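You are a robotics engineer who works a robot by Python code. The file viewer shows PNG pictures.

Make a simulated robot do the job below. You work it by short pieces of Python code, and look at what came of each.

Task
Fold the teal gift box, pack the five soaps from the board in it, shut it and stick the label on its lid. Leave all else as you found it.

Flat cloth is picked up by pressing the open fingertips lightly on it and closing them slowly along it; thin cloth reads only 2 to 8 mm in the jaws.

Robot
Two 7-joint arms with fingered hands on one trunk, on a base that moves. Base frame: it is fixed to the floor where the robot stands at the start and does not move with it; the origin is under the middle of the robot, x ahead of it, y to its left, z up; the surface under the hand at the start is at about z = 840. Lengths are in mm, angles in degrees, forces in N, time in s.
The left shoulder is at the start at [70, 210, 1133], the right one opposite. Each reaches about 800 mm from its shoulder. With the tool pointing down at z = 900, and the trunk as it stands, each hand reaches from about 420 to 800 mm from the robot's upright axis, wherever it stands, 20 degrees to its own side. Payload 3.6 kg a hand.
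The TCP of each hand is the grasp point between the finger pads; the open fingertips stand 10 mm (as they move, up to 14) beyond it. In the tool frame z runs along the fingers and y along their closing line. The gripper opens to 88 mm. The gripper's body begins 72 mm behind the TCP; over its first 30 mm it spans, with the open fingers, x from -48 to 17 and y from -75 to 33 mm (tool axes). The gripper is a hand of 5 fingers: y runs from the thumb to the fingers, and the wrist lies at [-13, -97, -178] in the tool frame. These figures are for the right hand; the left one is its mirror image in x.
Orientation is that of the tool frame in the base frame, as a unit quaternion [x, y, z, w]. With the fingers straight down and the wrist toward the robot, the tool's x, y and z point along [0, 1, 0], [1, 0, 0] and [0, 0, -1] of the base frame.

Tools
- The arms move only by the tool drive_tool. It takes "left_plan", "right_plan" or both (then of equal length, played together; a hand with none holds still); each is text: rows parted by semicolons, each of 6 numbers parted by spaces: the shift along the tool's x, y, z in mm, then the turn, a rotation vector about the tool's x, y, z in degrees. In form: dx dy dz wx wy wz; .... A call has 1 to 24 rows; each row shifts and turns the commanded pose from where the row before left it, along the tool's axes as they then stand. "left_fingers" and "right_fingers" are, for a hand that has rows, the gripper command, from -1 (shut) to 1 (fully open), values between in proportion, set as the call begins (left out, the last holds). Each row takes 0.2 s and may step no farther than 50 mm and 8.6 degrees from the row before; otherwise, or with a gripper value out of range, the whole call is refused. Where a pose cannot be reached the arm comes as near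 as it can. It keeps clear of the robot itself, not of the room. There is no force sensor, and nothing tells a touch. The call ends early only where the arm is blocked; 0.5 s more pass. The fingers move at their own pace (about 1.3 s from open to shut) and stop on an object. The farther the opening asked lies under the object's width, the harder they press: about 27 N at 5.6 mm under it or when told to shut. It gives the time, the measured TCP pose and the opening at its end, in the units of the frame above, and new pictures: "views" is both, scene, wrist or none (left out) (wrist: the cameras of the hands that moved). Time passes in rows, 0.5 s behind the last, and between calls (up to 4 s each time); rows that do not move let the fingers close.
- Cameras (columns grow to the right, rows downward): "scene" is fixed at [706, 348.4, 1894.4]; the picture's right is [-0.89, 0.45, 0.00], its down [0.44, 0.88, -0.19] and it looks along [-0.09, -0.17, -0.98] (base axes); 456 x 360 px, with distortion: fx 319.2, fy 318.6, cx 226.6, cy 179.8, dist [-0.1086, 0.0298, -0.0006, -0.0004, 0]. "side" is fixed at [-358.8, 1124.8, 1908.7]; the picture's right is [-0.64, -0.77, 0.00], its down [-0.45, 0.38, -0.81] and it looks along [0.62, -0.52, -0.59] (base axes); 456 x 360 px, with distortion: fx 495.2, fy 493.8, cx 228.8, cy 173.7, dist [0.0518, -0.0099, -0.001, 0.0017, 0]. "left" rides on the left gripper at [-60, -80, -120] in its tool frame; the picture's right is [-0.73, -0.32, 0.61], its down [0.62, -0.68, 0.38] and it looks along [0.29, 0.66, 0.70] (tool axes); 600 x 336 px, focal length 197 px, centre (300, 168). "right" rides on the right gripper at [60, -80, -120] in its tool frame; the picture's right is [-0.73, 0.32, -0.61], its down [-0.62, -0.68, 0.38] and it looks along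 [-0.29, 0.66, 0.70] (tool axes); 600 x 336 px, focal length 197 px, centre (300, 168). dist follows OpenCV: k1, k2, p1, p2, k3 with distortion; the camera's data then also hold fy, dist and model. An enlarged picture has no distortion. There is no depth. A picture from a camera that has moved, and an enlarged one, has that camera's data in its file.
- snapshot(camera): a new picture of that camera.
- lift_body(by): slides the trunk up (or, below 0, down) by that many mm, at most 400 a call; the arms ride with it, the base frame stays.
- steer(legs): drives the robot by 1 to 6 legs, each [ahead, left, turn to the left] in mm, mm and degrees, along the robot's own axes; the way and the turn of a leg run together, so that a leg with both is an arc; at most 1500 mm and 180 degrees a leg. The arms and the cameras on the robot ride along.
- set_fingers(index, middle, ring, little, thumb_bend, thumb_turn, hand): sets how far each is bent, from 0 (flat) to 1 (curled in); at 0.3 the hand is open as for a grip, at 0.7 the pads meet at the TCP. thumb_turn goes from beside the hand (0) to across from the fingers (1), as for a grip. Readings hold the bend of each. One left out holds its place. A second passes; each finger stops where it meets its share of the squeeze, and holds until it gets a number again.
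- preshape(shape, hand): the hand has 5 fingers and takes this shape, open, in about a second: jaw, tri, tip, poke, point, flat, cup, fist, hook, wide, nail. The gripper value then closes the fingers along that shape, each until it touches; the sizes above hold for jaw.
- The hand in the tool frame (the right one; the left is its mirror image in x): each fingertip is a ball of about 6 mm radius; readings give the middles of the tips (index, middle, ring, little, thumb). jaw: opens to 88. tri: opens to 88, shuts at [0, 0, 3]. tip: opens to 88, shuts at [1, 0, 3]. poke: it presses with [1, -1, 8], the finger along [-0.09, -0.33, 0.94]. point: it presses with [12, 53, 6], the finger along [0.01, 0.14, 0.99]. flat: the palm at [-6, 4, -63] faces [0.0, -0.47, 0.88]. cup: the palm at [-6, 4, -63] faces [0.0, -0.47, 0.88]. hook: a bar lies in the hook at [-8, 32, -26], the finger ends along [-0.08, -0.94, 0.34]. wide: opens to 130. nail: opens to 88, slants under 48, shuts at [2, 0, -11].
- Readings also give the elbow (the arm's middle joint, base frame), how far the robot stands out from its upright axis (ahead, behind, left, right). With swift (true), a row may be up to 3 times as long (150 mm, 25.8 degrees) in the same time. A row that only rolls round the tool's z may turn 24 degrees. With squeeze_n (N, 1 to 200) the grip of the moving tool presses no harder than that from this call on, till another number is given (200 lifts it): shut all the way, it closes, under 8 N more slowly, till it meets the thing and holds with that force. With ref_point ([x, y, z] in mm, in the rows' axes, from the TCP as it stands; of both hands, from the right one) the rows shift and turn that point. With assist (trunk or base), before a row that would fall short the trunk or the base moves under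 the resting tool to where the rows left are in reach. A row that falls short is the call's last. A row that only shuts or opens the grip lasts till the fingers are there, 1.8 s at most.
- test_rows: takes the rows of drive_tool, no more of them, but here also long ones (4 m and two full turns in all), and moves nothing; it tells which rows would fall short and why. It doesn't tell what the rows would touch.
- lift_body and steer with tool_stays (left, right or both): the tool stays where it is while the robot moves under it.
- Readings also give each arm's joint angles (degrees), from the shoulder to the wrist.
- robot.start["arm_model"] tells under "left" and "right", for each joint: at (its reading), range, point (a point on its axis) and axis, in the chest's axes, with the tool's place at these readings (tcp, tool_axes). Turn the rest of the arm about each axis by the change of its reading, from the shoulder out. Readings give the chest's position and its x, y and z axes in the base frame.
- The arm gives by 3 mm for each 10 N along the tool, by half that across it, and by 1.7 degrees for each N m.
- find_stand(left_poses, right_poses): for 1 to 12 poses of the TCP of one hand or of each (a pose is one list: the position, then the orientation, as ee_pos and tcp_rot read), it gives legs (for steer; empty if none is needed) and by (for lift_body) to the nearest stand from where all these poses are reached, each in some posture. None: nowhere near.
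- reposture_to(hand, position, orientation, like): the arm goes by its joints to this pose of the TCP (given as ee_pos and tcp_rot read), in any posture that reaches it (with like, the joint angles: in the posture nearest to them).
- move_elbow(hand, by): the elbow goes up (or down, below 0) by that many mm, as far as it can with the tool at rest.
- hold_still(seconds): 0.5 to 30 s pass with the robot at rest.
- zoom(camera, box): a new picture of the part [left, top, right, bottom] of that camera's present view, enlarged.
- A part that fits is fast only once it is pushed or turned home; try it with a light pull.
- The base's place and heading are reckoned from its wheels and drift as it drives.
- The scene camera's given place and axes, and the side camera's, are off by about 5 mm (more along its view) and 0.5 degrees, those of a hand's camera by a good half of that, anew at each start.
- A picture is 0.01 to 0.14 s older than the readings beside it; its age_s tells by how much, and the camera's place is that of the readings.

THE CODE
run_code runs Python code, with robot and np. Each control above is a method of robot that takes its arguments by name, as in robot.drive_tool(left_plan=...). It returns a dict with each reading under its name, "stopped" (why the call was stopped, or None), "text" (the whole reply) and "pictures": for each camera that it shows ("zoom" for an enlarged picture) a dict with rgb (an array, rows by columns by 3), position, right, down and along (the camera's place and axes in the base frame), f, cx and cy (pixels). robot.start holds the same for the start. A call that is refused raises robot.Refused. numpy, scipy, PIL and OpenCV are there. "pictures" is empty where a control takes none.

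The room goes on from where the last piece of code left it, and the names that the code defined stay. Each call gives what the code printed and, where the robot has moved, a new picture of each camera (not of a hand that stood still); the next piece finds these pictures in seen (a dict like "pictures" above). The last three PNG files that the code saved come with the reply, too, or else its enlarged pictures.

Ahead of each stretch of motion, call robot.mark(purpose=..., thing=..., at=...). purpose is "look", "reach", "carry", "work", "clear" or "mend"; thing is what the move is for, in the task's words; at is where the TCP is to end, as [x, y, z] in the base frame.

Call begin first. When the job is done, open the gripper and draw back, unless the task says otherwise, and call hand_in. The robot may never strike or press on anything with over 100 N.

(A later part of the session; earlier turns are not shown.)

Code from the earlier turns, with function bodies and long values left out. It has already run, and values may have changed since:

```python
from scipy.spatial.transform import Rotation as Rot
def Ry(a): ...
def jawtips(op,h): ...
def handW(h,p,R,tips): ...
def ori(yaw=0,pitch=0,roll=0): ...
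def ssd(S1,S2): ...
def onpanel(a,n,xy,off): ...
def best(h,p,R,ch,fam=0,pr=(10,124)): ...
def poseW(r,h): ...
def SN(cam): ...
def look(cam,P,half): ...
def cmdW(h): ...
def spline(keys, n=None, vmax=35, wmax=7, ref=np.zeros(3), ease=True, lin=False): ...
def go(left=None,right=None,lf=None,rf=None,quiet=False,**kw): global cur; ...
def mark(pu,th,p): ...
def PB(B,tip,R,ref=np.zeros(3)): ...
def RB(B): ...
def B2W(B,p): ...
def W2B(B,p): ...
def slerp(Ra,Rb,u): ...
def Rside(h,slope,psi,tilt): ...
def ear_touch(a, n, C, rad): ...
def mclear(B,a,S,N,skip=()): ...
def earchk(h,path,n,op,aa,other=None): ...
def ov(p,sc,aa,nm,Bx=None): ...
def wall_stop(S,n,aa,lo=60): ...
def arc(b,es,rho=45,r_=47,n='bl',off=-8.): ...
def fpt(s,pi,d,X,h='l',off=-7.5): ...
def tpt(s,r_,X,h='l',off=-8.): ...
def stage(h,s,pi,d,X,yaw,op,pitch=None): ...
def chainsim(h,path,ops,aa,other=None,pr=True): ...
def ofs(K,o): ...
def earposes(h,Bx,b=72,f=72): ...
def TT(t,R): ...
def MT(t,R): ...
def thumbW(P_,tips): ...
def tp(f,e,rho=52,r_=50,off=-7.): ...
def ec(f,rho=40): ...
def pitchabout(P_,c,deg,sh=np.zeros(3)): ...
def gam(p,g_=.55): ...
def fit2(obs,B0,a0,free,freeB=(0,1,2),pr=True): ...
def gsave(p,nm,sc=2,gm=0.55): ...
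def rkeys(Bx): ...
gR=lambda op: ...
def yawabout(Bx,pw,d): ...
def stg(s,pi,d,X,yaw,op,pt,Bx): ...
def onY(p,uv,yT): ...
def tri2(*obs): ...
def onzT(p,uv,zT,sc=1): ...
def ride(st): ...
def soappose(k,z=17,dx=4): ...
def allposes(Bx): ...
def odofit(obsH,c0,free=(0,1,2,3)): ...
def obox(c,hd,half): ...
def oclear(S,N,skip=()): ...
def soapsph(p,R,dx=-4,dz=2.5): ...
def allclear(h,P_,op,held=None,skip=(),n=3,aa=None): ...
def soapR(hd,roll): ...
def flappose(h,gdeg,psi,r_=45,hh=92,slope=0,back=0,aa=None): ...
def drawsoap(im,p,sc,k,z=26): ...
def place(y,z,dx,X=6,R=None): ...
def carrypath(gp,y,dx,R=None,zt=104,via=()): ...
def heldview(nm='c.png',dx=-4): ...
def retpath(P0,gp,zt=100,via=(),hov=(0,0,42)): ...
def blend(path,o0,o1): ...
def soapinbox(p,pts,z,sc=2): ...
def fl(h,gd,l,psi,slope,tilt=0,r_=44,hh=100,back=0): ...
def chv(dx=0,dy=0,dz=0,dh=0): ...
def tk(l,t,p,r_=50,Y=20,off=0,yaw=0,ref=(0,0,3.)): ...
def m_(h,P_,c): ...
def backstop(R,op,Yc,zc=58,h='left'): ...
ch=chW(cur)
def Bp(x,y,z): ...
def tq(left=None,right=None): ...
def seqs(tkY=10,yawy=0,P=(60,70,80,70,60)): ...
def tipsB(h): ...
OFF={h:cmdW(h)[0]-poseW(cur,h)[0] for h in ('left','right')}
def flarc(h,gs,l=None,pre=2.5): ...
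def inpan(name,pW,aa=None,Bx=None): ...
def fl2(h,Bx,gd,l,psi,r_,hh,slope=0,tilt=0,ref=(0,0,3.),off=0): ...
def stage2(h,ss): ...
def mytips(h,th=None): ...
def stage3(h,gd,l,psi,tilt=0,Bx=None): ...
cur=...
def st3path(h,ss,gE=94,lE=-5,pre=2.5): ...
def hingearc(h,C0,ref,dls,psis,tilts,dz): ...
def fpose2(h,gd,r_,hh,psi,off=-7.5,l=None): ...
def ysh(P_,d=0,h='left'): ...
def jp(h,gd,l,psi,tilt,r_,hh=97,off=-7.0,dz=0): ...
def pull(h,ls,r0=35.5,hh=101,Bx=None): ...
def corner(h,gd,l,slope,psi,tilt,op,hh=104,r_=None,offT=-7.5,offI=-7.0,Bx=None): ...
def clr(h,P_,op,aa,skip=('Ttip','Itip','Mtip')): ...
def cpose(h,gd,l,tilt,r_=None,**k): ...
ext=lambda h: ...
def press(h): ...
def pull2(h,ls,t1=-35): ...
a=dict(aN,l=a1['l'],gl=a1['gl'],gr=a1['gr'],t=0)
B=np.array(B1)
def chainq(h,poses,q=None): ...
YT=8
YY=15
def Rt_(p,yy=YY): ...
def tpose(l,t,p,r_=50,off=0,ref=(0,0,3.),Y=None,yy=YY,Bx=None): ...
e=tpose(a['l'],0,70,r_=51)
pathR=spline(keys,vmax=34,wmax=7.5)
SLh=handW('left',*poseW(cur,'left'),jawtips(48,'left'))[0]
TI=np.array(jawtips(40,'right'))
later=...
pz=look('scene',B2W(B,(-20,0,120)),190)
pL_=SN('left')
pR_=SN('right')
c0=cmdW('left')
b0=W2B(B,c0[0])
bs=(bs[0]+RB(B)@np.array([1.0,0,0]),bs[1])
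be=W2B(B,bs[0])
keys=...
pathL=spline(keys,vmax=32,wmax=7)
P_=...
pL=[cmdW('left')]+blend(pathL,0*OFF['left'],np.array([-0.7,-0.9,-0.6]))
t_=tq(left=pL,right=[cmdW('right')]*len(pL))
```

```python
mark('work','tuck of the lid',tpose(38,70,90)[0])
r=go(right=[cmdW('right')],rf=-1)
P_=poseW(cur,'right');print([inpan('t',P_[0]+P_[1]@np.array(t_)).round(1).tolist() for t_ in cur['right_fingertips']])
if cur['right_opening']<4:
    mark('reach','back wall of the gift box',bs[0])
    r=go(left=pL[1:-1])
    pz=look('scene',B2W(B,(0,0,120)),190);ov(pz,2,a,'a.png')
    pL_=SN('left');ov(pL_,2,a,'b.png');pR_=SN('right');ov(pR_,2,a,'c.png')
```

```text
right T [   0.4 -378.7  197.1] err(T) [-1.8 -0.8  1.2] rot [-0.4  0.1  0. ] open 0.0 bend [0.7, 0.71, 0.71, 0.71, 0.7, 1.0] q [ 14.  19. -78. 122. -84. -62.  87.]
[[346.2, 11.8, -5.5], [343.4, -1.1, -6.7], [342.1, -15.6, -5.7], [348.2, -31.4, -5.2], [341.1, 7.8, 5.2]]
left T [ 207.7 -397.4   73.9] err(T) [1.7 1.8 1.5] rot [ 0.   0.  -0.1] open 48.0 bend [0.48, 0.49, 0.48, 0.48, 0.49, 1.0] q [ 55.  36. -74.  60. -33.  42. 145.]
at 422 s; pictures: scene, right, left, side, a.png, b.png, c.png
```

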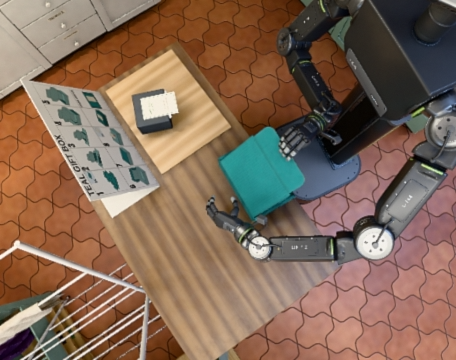

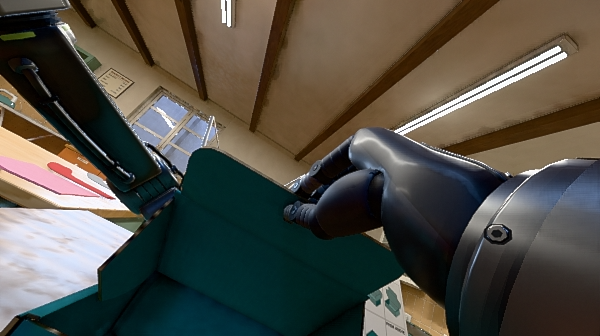

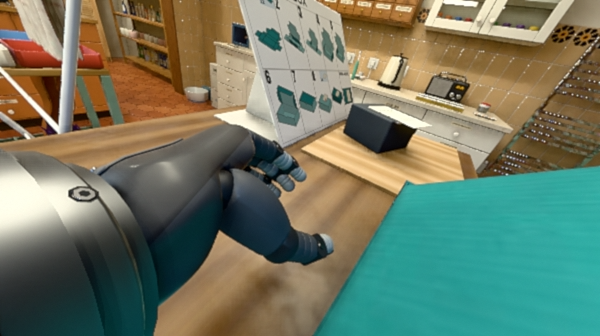

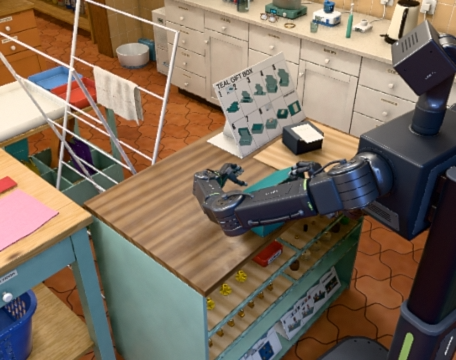

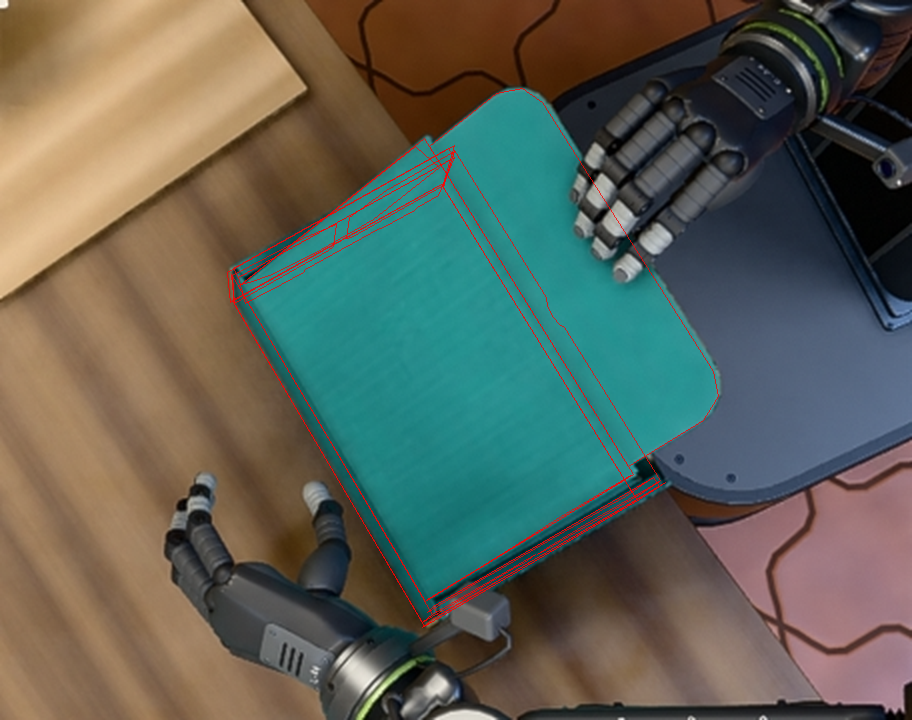

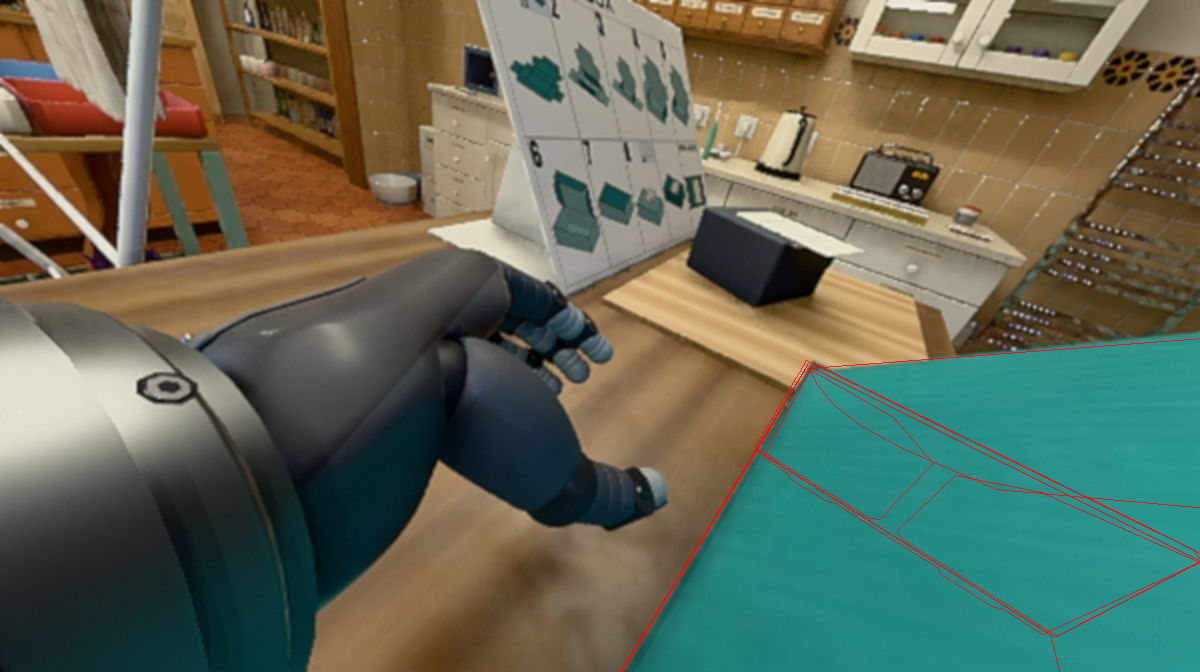

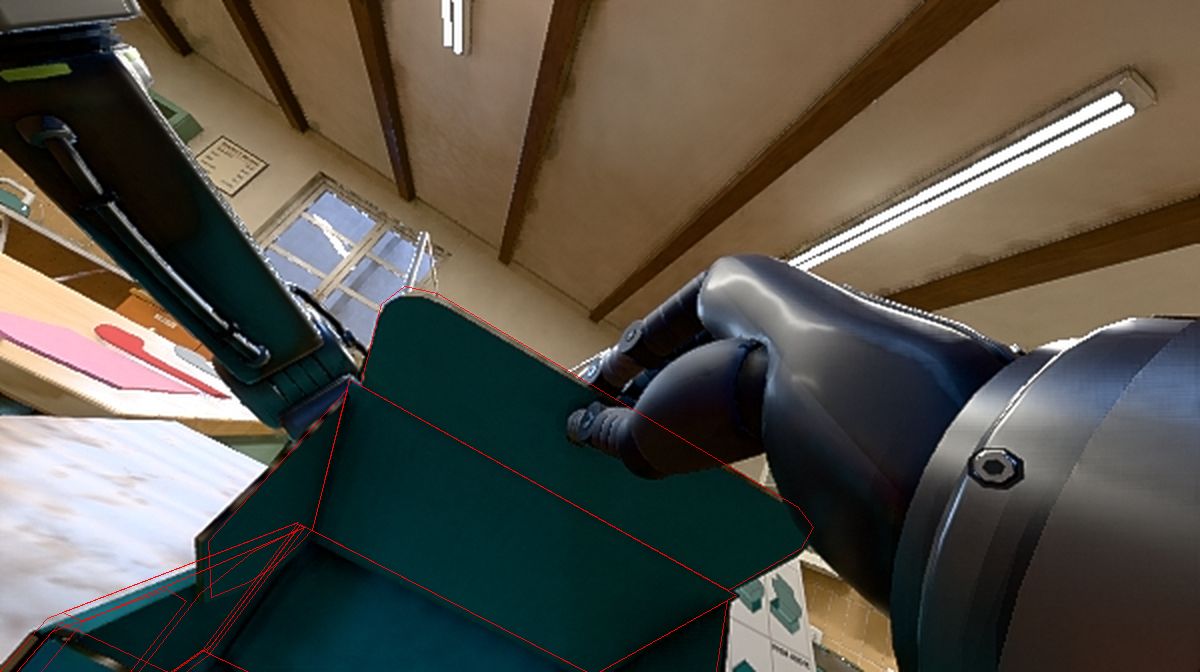

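```python
c0=cmdW('left');eL=cmdW('left')[0]-poseW(cur,'left')[0]
bsC=(bs[0]+eL+RB(B)@np.array([-1.0,0,0]),bs[1])
r=go(left=[bsC])
print(tipsB('left').round(1).tolist())
L1=a['l'];P_=poseW(cur,'right');cT=inpan('t',P_[0]+P_[1]@np.array([0,0,3.]));print(cT)
rT=cT[0]-291;E0=cmdW('right')[0]-tpose(L1,0,70,r_=rT)[0];print(E0)
def foldpose(t):
    l=np.interp(t,[0,25,68],[L1,L1,44]);p=np.interp(t,[0,25,68],[70,86,95])
    P_=tpose(l,t,p,r_=rT);pre=np.interp(t,[0,18,68],[0,6.5,4.5])
    d=Bp(74,YT,73.5)-P_[0];d/=np.linalg.norm(d)
    return (P_[0]+E0+pre*d,P_[1])
ts=(6,12,18,24,31);ts2=(39,47,54,61,68)
t_=tq(right=[foldpose(t) for t in ts+ts2]);print(t_)
if 'every row' in t_[0]:
    mark('work','tuck of the lid',foldpose(68)[0])
    r=go(right=[foldpose(t) for t in ts])
    print('left err',(W2B(B,poseW(cur,'left')[0])-W2B(B,cmdW('left')[0])).round(1),tipsB('left')[4].round(1))
    aN=dict(a,l=51,t=31,gl=89,gr=89)
    pz=look('scene',B2W(B,(-20,0,120)),190);ov(pz,2,aN,'a.png')
    pL_=SN('left');ov(pL_,2,aN,'b.png');pR_=SN('right');ov(pR_,2,aN,'c.png')
```

```text
left T [ 192.5 -406.9   62.2] err(T) [2.2 1.4 0. ] rot [ 0.2 -0.3 -0. ] open 48.0 bend [0.48, 0.49, 0.48, 0.48, 0.49, 1.0] q [ 53.  37. -75.  64. -34.  39. 145.]
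[[131.5, -26.5, 68.6], [137.3, -20.2, 57.8], [144.3, -11.7, 47.9], [155.0, 2.0, 44.3], [82.1, 8.2, 55.9]]
[343.8   7.8  -1.9]
[2.8 1.1 0.4]
['every row is in reach']
right T [  -6.6 -377.   170.7] err(T) [-5.   0.6  1.4] rot [-0.5 -0.4  0.2] open 0.0 bend [0.69, 0.71, 0.71, 0.71, 0.71, 1.0] q [  16.   19.  -83.  106. -110.  -68.  108.]
left err [3.3 2.1 2. ] [89.3  6.5 56.6]
at 425 s; pictures: scene, right, left, side, a.png, b.png, c.png
```

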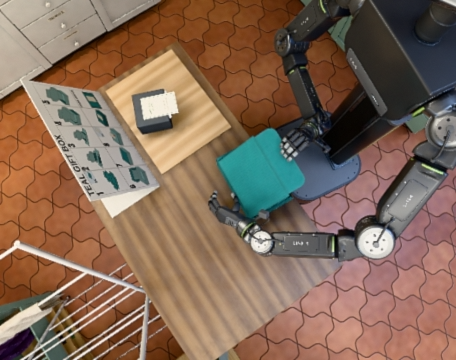

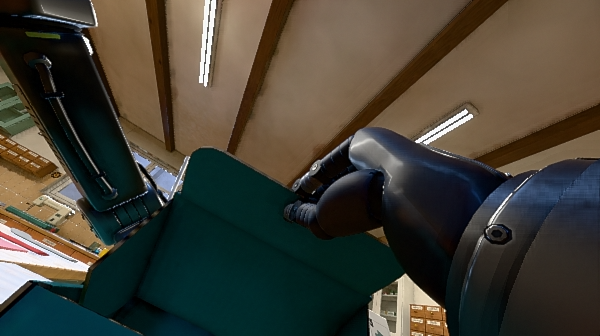

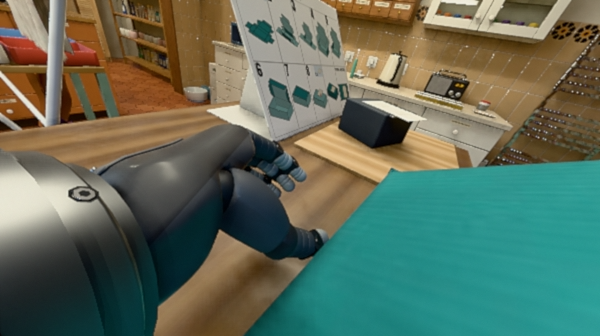

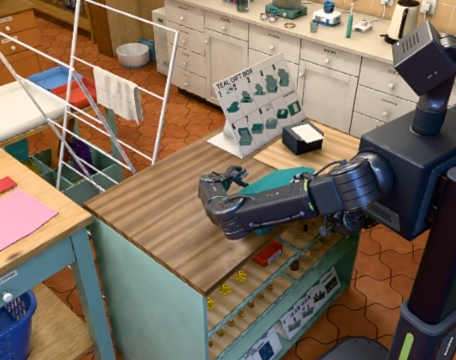

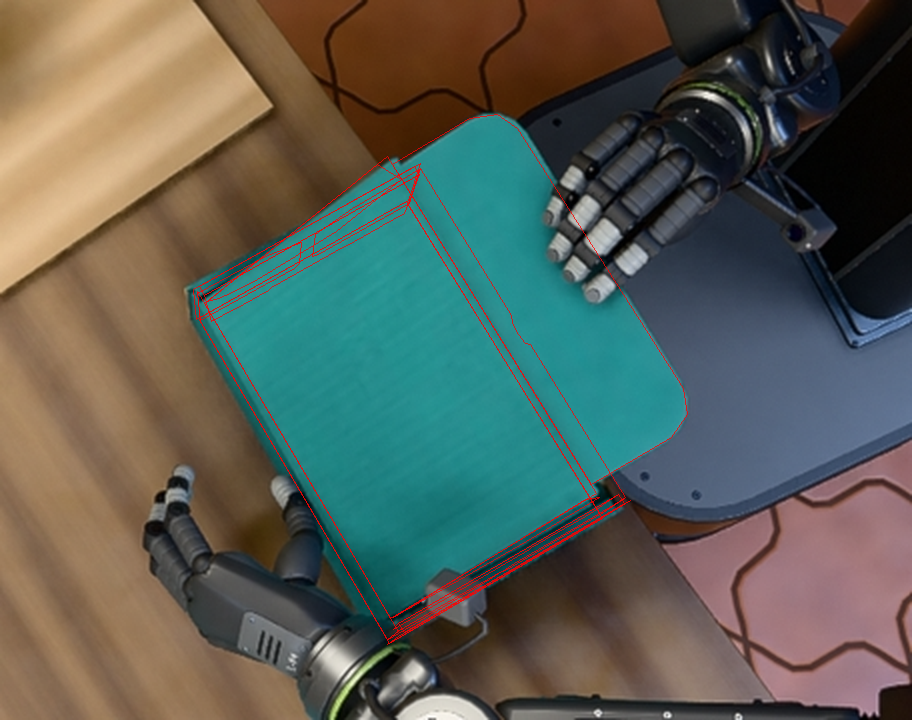

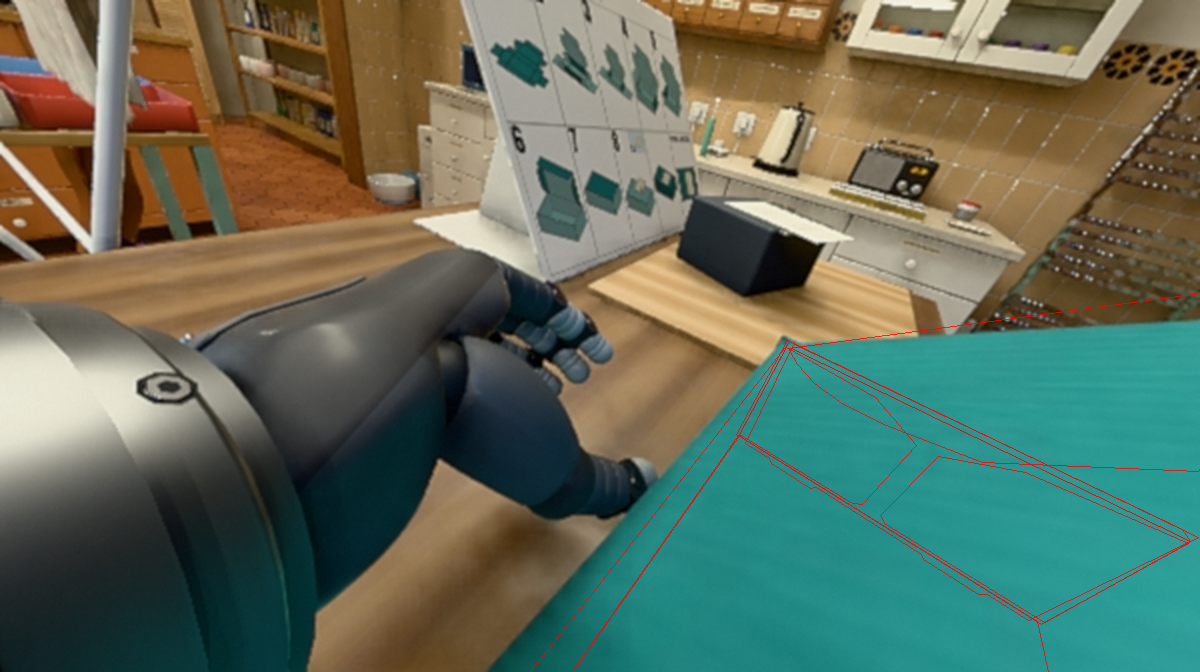

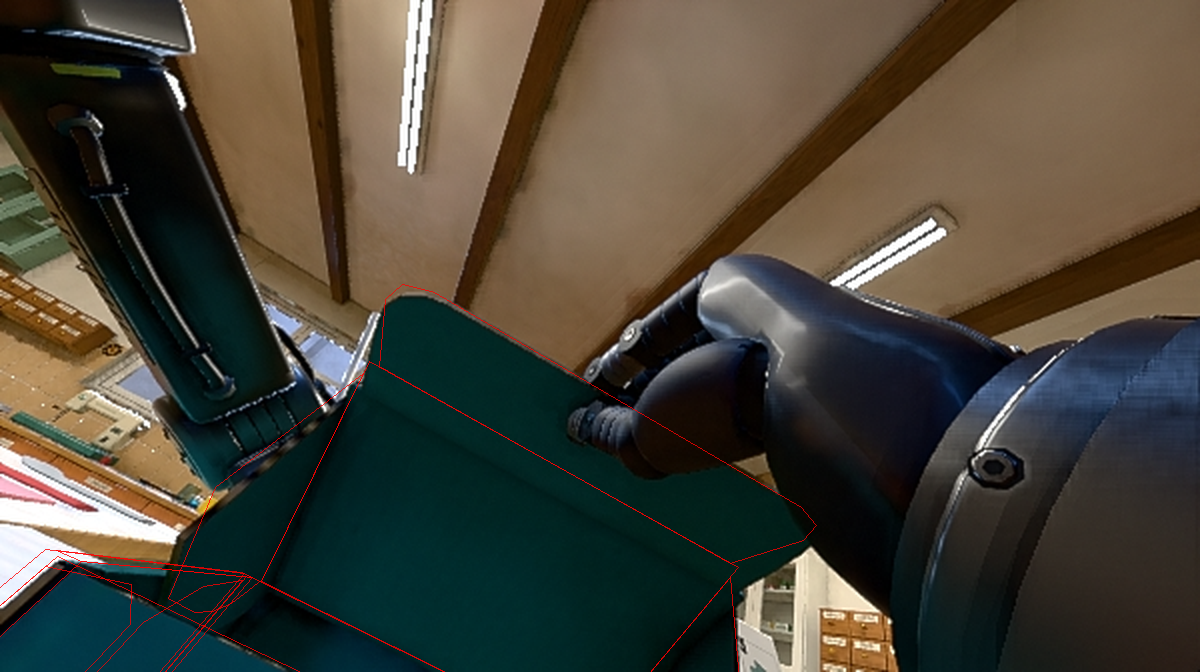

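```python
print(np.round(cur['left_fingertips']).tolist(),cur['left_bend'])
obs=[(pz,2,'sr',(75.5,-185.5),(186,290)),(pz,2,'l',(291,-103),(394,163)),(pz,2,'l',(291,103),(596,486)),(pz,2,'t',(356,-80),(517,121)),(pz,2,'t',(351,92),(687,414)),
(pL_,2,'sr',(75.5,-185.5),(784,337)),(pR_,2,'sl',(-75.5,185.5),(62,560)),(pR_,2,'gl',(262,164.5),(178,540)),(pR_,2,'l',(291,-103),(745,590)),(pR_,2,'t',(351,92),(400,296)),(pR_,2,'t',(351,-92),(810,520))]
B1,a1=fit2(obs,B,dict(aN,t=15,l=57),['l','t'])
ov(pz,2,a1,'a.png',B1);ov(pR_,2,a1,'c.png',B1);ov(pL_,2,a1,'b.png',B1)
P_=poseW(cur,'right');print(inpan('t',P_[0]+P_[1]@np.array([0,0,3.]),a1,B1))
```

```text
[[-5.0, 30.0, 4.0], [8.0, 30.0, 4.0], [23.0, 30.0, 1.0], [36.0, 32.0, -11.0], [3.0, -26.0, 2.0]] [0.48, 0.49, 0.48, 0.48, 0.5, 1.0]
B [  88.7 -394.    -5. ] {'l': np.float64(57.4), 't': np.float64(9.6)} res mm [0.2 2.  3.7 3.1 0.3 1.5 3.5 2.  4.6 6.1 4.7]
[340.1   9.4   0.4]
at 425 s; pictures: a.png, c.png, b.png
```

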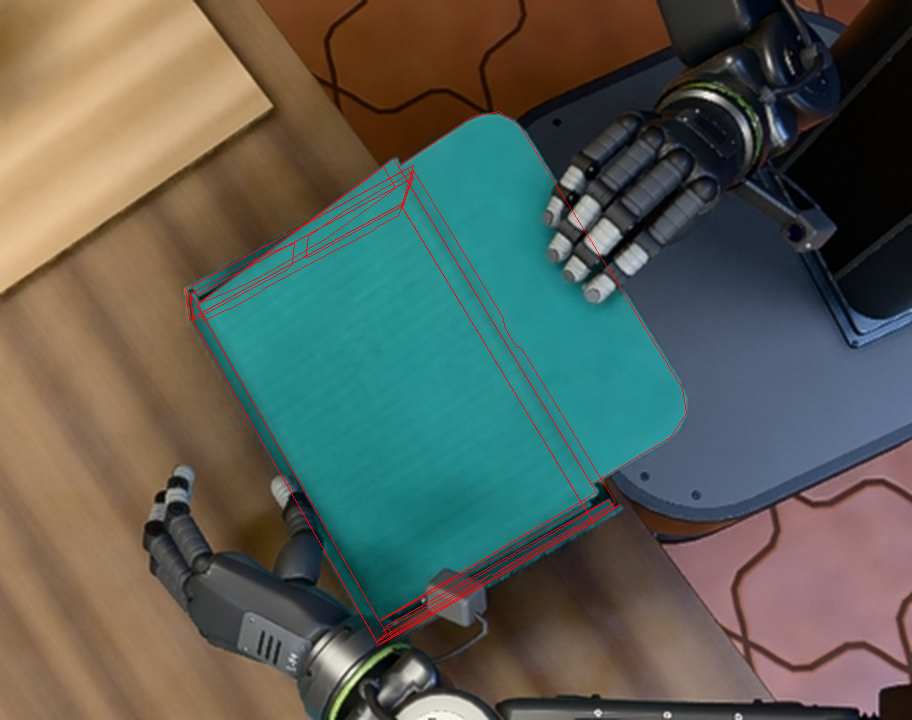

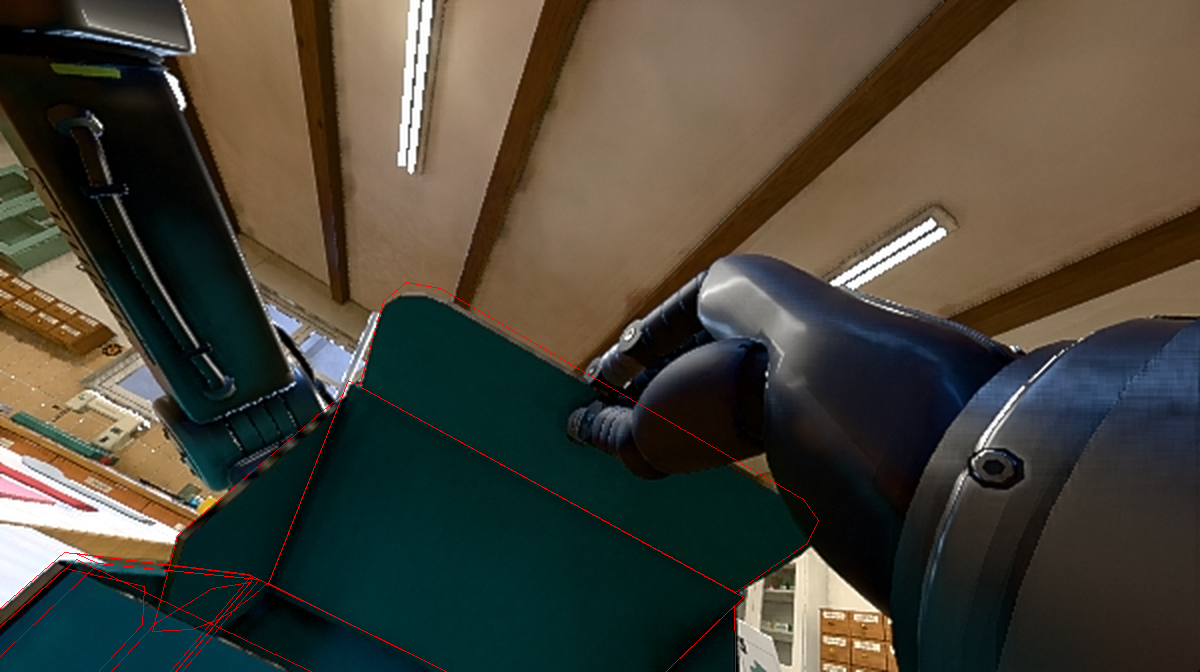

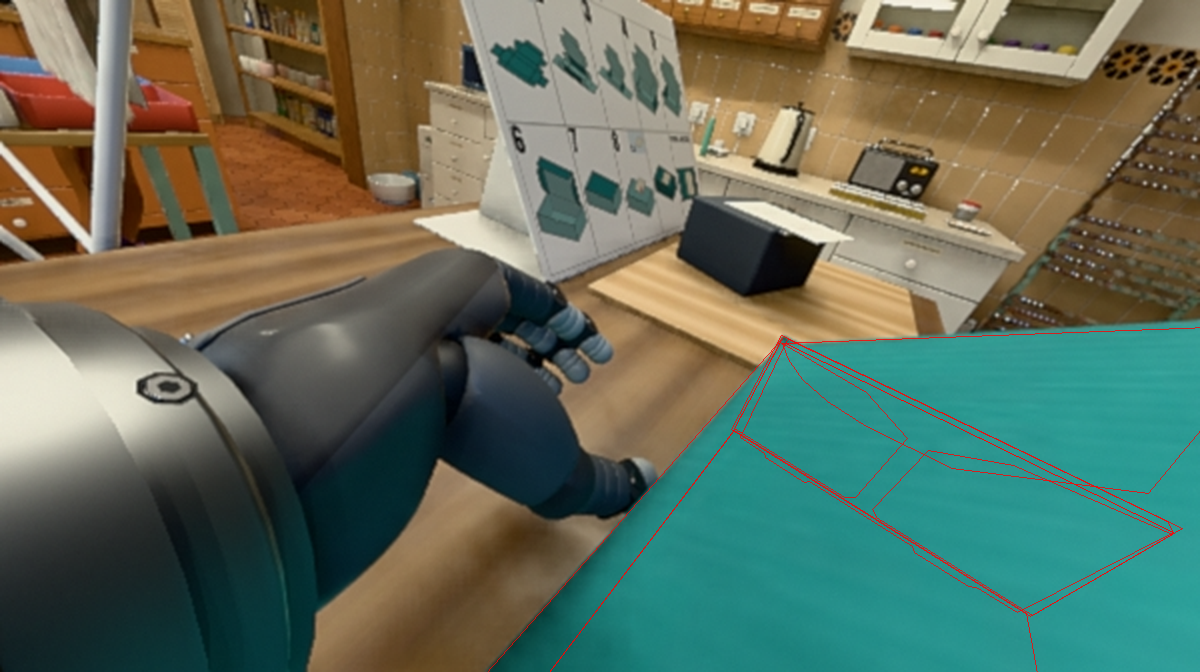

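```python
B=np.array(B1);a=dict(a1)
P_=poseW(cur,'right');cT=inpan('t',P_[0]+P_[1]@np.array([0,0,3.]));rT=cT[0]-291;YT2=cT[1]
def Rabs(p): return cmdR0@Rot.from_rotvec(np.radians(p-p_now)*(cmdR0.T@(RB(B)@np.array([0,-1.,0])))).as_matrix()
cmdR0=cmdW('right')[1];p_now=float(np.interp(31,[0,25,68],[70,86,95]))
def nomf(l,t,p):
    pt=onpanel(dict(a,l=l,t=t),'t',(291+rT,YT2),0);R=Rabs(p)
    return (B2W(B,pt)-R@np.array([0,0,3.]),R)
E1=cmdW('right')[0]-nomf(a['l'],a['t'],p_now)[0];print(E1,p_now)
def fold2(t):
    l=np.interp(t,[a['t'],25,45,66],[a['l'],56,50,44]);p=np.interp(t,[a['t'],25,45,66],[p_now,91,94,95])
    P_=nomf(l,t,p);pre=np.interp(t,[a['t'],22,45,66],[0,4.5,1,-1.5])
    d=Bp(74,YT2,73.5)-P_[0];d/=np.linalg.norm(d)
    return (P_[0]+E1+pre*d,P_[1])
ts=(14,19,25,31,38,45);ts2=(52,59,66)
c0=cmdW('left');dL=RB(B)@np.array([-5,0,8.])
pL=[(c0[0]+dL*min(1,(i+1)/2),c0[1]) for i in range(len(ts))]
PLm=(poseW(cur,'left')[0]+dL,c0[1])
print(clr('left',PLm,40,dict(a,l=42),skip=('Ttip',)),allclear('left',PLm,40,n=5,aa=dict(a,l=42)))
print([W2B(B,fold2(t)[0]).round(0).tolist() for t in ts+ts2])
t_=tq(right=[fold2(t) for t in ts+ts2]);print(t_)
if 'every row' in t_[0]:
    r=go(left=pL,right=[fold2(t) for t in ts])
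    print(np.round(cur['left_fingertips'][4]),tipsB('left')[4].round(1))
    aN=dict(a,l=50,t=45)
    pz=look('scene',B2W(B,(-20,0,120)),190);ov(pz,2,aN,'a.png')
    pL_=SN('left');ov(pL_,2,aN,'b.png');pR_=SN('right');ov(pR_,2,aN,'c.png')
```

```text
[ 4.9  0.1 -1.8] 87.25581395348837
(0, 'b:Tmid') [(-5.2, 'b:Ttip'), (-2.8, 'l:Ttip'), (14.3, 'gl:ring'), (15.7, 'sl:ring'), (18.3, 'pl:ring')]
[[-91.0, 9.0, 166.0], [-90.0, 9.0, 162.0], [-89.0, 9.0, 159.0], [-88.0, 9.0, 159.0], [-86.0, 9.0, 160.0], [-83.0, 8.0, 160.0], [-80.0, 8.0, 160.0], [-76.0, 8.0, 160.0], [-72.0, 8.0, 160.0]]
['every row is in reach']
left T [ 190.1 -405.5   69.5] err(T) [ 4.8  2.4 -0.7] rot [ 0.2 -0.2 -0.1] open 54.2 bend [0.48, 0.49, 0.48, 0.48, 0.39, 1.0] q [ 53.  38. -75.  67. -34.  38. 146.]
right T [   3.2 -379.5  160.8] err(T) [-3.4 -1.3  0.8] rot [-0.4 -0.6  0.2] open 0.0 bend [0.7, 0.7, 0.7, 0.71, 0.73, 1.0] q [  15.   17.  -79.   97. -121.  -69.  118.]
[ -3. -34.   2.] [70.5 11.2 65.5]
at 426 s; pictures: scene, right, left, side, a.png, b.png, c.png
```

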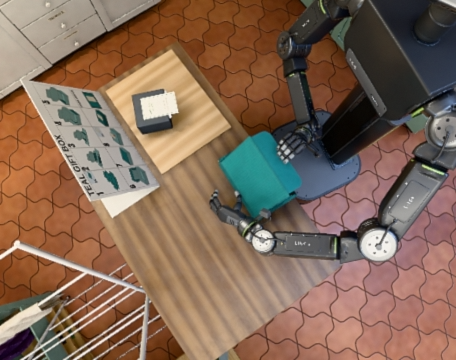

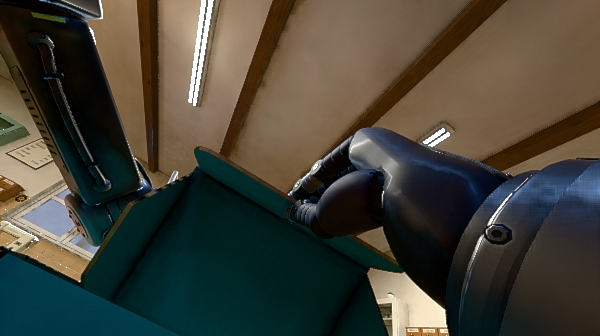

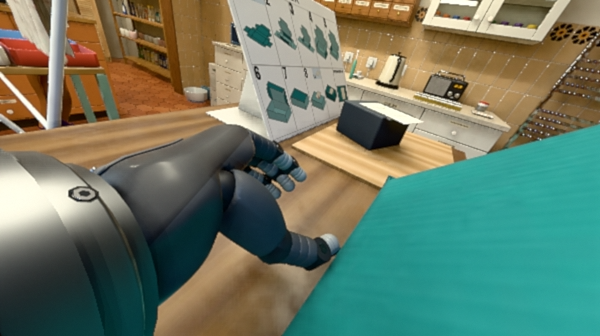

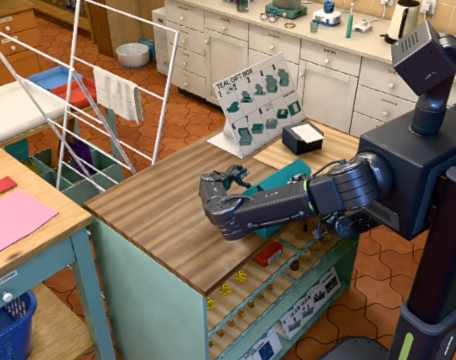

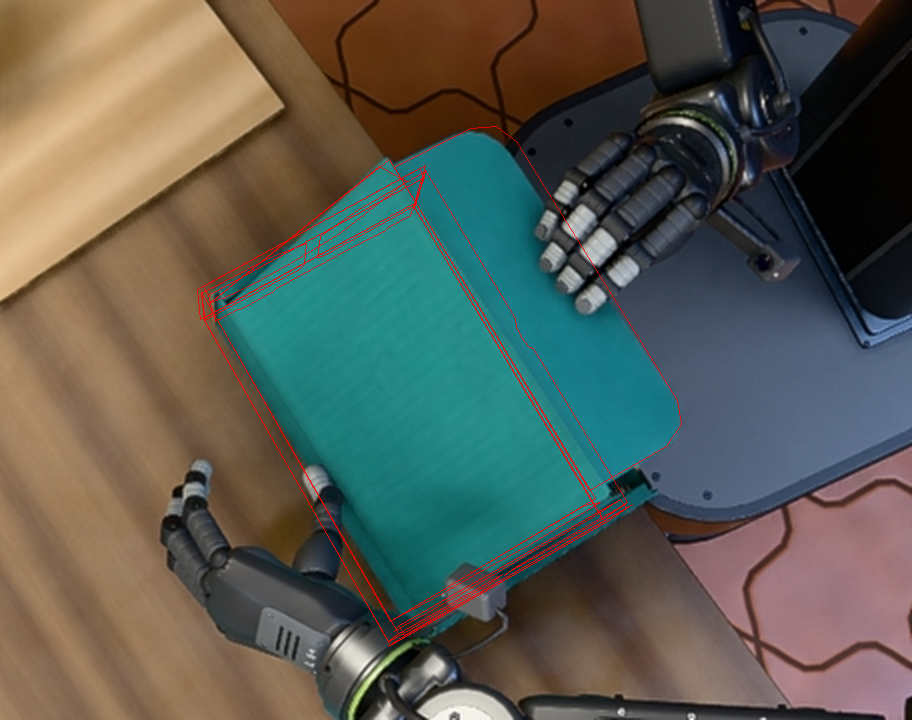

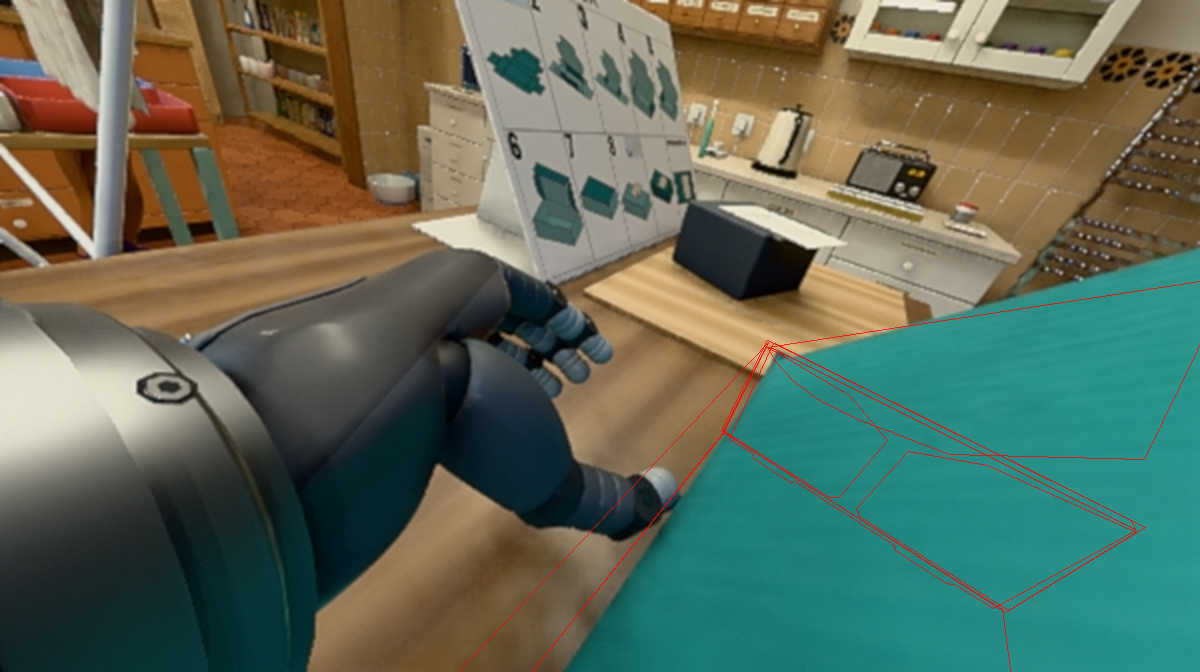

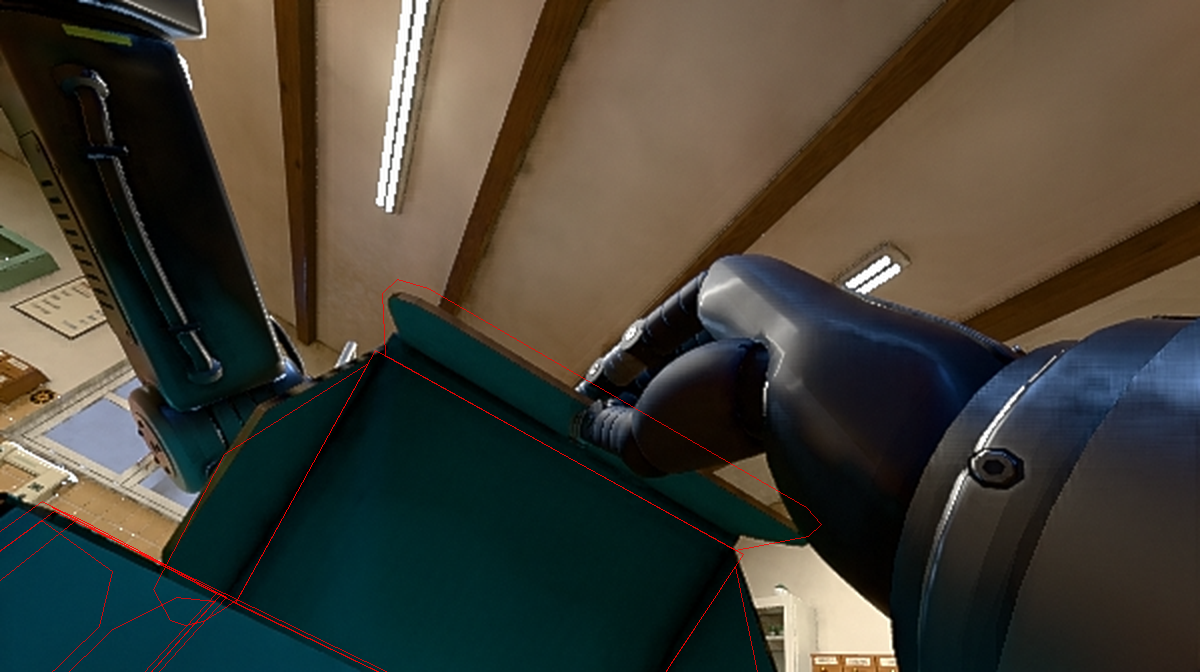

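```python
obs=[(pz,2,'sr',(75.5,-185.5),(212,293)),(pz,2,'l',(291,-103),(389,158)),(pz,2,'l',(291,103),(606,500)),(pz,2,'t',(356,-80),(505,145)),(pz,2,'t',(351,92),(676,432)),(pz,2,'sl',(-75.5,185.5),(659,492)),
(pL_,2,'sr',(75.5,-185.5),(778,352)),(pR_,2,'sl',(-75.5,185.5),(2,494)),(pR_,2,'gl',(262,164.5),(262,403)),(pR_,2,'l',(291,-103),(745,548)),(pR_,2,'t',(351,92),(393,293)),(pR_,2,'t',(351,-92),(808,543))]
B1,a1=fit2(obs,B,dict(aN,t=60,l=45,gl=89,gr=89),['l','t'])
ov(pz,2,a1,'a.png',B1);ov(pR_,2,a1,'c.png',B1)
pz2=look('side',B2W(B,(-20,0,90)),200);ov(pz2,2,a1,'b.png',B1)
P_=poseW(cur,'right');print(inpan('t',P_[0]+P_[1]@np.array([0,0,3.]),a1,B1),[inpan('t',P_[0]+P_[1]@np.array(t_),a1,B1).round(1).tolist() for t_ in cur['right_fingertips']])
P_=poseW(cur,'left');print(W2B(B1,P_[0]+P_[1]@np.array(cur['left_fingertips'][4])))
```

```text
B [  77.8 -391.    -3.2] {'l': np.float64(43.5), 't': np.float64(68.2)} res mm [ 1.5  1.1  2.4  3.6  2.4  2.5  1.3  4.7  0.8 10.6  1.6  0.9]
[340.8   8.   -0.7] [[339.2, 12.3, -4.5], [337.3, -2.3, -6.3], [335.8, -15.7, -5.1], [343.8, -30.2, -6.4], [343.6, 7.3, 3.7]]
[81.8  6.6 65.5]
at 426 s; pictures: a.png, c.png, b.png
```

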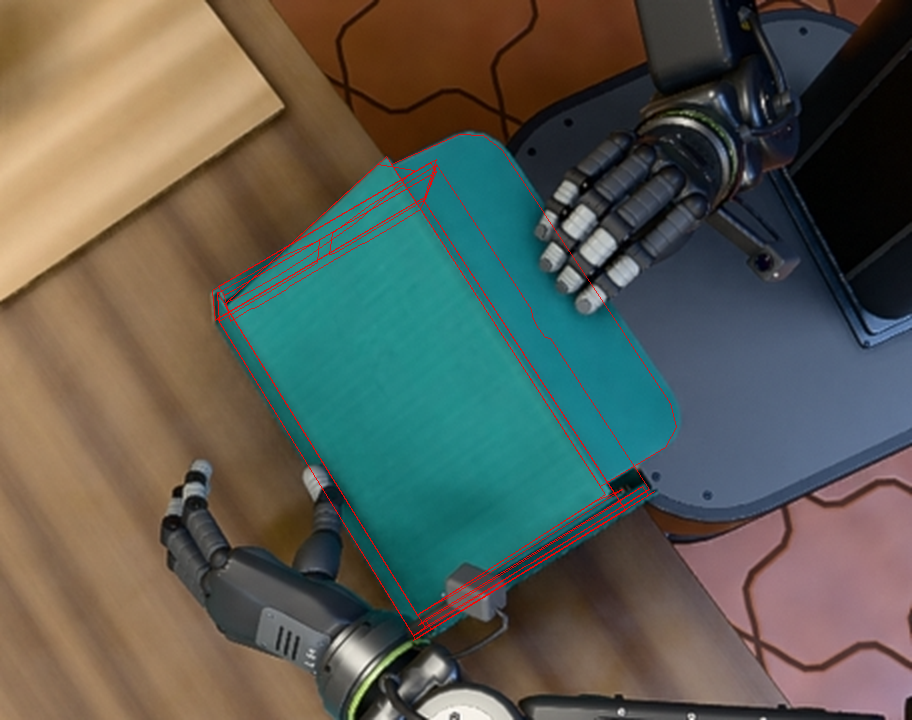

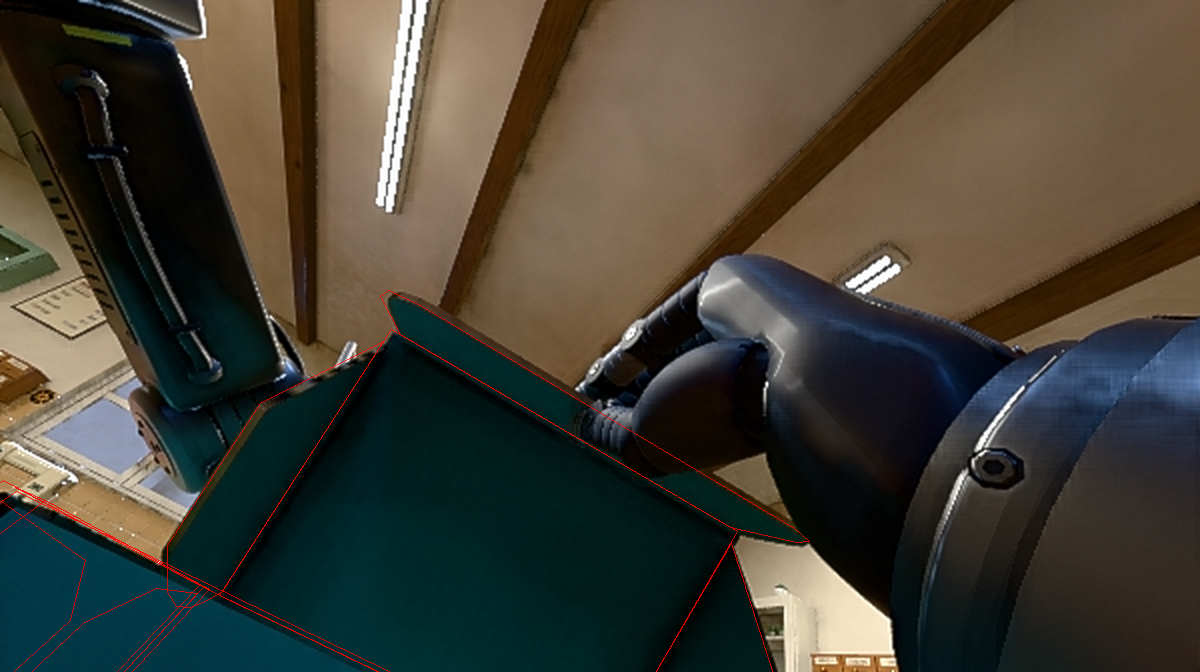

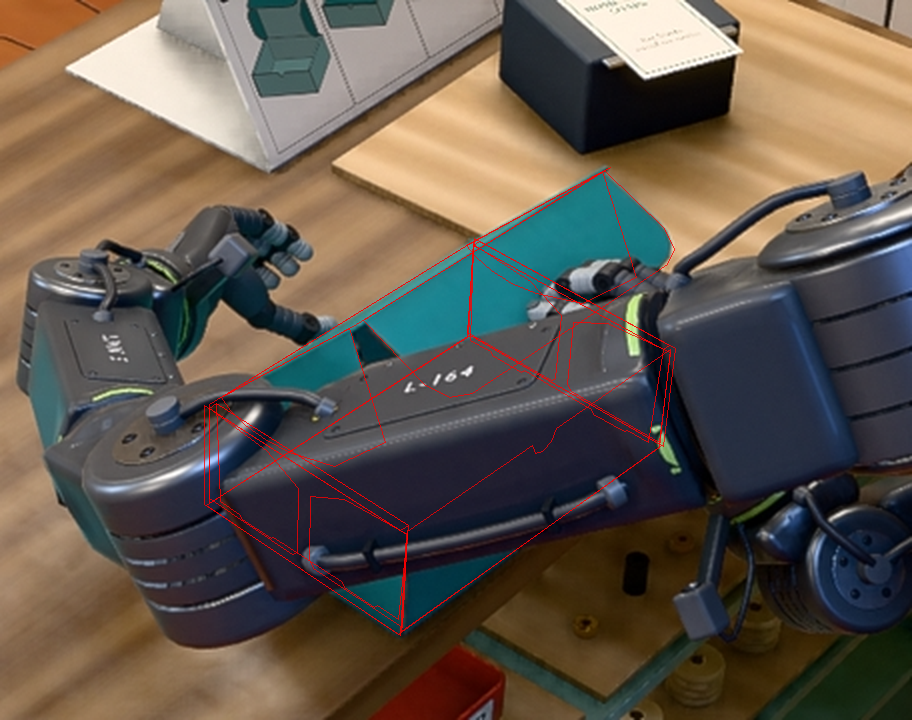

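```python
B=np.array(B1);a=dict(a1)
TI=np.array(jawtips(40,'right'));RF=(TI[0]+TI[1])/2;print(TI.round(1).tolist())
cmdR0=cmdW('right')[1];p_now=94.
P_=poseW(cur,'right');f0=P_[0]+P_[1]@((np.array(cur['right_fingertips'][0])+cur['right_fingertips'][1])/2);cF=inpan('t',f0);print(cF)
def fpush(l,t,p,r_,off,ref):
    pt=onpanel(dict(a,l=l,t=t),'t',(291+r_,cF[1]),off);R=Rabs(p)
    return (B2W(B,pt)-R@ref,R)
E2=cmdW('right')[0]-P_[0];print(E2)
r0=cF[0]-291
start=fpush(a['l'],a['t'],94,r0,cF[2],RF)
c0=cmdW('right')
rows=[(c0[0]+(start[0]+E2-c0[0])*s,c0[1]) for s in (0.4,0.8,1.0)]
for t,p in ((75,92),(82,90),(89,88),(95,86),(100,84)):
    Q_=fpush(a['l'],t,p,r0-0.105*((t-a['t'])+(94-p)),-4.5,RF);rows.append((Q_[0]+E2,Q_[1]))
for Q_,t in zip(rows[2:],(68,75,82,89,95,100)): print(W2B(B,Q_[0]).round(0),clr('right',(Q_[0]-E2,Q_[1]),40,dict(a,t=t),skip=('Itip','Mtip','Rtip','Ltip')),allclear('right',(Q_[0]-E2,Q_[1]),40,n=6,aa=dict(a,t=t))[3:])
t_=tq(right=rows);print(t_)
```

```text
[[5.0, 25.5, 2.5], [-9.0, 26.0, 3.0], [-23.0, 26.0, 0.0], [-36.0, 26.2, -12.7], [0.0, -26.5, 2.1]]
[338.3   5.   -5.4]
[ 3.2  1.7 -0.8]
[-70.   8. 140.] (6, 't:Imid') [(79.0, 'gr:Ltip'), (90.7, 'gl:Ttip'), (93.6, 'fr:ring')]
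[-68.   8. 134.] (6, 't:Imid') [(76.3, 'gr:Ltip'), (90.1, 'sage:Ttip'), (90.7, 'gl:Ttip')]
[-65.   8. 129.] (7, 't:Imid') [(73.9, 'gr:Ltip'), (86.0, 'sage:Ttip'), (89.5, 'ir:palm')]
[-62.   8. 126.] (8, 't:Rmid') [(71.7, 'gr:Ltip'), (81.9, 'sage:Ttip'), (86.5, 'marigold:Ttip')]
[-60.   8. 123.] (7, 't:Rmid') [(70.0, 'gr:Ltip'), (78.8, 'sage:Ttip'), (83.4, 'marigold:Ttip')]
[-57.   8. 121.] (6, 't:Rmid') [(68.7, 'gr:Ltip'), (76.6, 'sage:Ttip'), (81.2, 'marigold:Ttip')]
['every row is in reach']
at 426 s; pictures: scene, side
```

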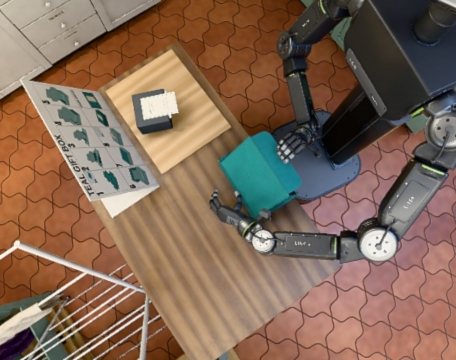

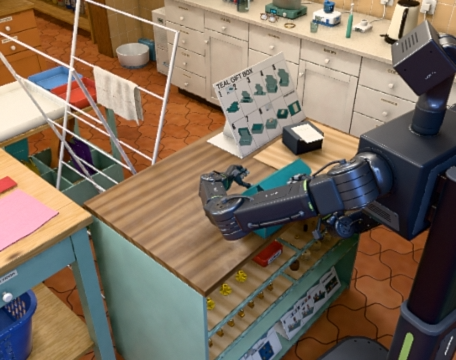

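```python
mark('work','tuck of the lid',rows[-1][0])
r=go(right=rows,rf=gR(40))
print(np.round(cur['left_fingertips'][4]),tipsB('left')[4].round(1),np.round(cur['right_fingertips']).tolist())
aN=dict(a,t=100)
pz=look('scene',B2W(B,(-20,0,120)),190);ov(pz,2,aN,'a.png')
pL_=SN('left');ov(pL_,2,aN,'b.png');pR_=SN('right');ov(pR_,2,aN,'c.png')
```

```text
right T [  18.3 -381.   121.9] err(T) [-2.7 -1.   1. ] rot [ 0.  -0.6 -0. ] open 41.3 bend [0.53, 0.49, 0.51, 0.52, 0.51, 1.0] q [  10.   15.  -74.   94. -117.  -63.  120.]
[ -2. -33.   0.] [82.5  7.7 68.2] [[5.0, 25.0, 2.0], [-10.0, 28.0, 4.0], [-23.0, 28.0, -0.0], [-35.0, 30.0, -12.0], [0.0, -27.0, 2.0]]
at 429 s; pictures: scene, right, side, a.png, b.png, c.png
```

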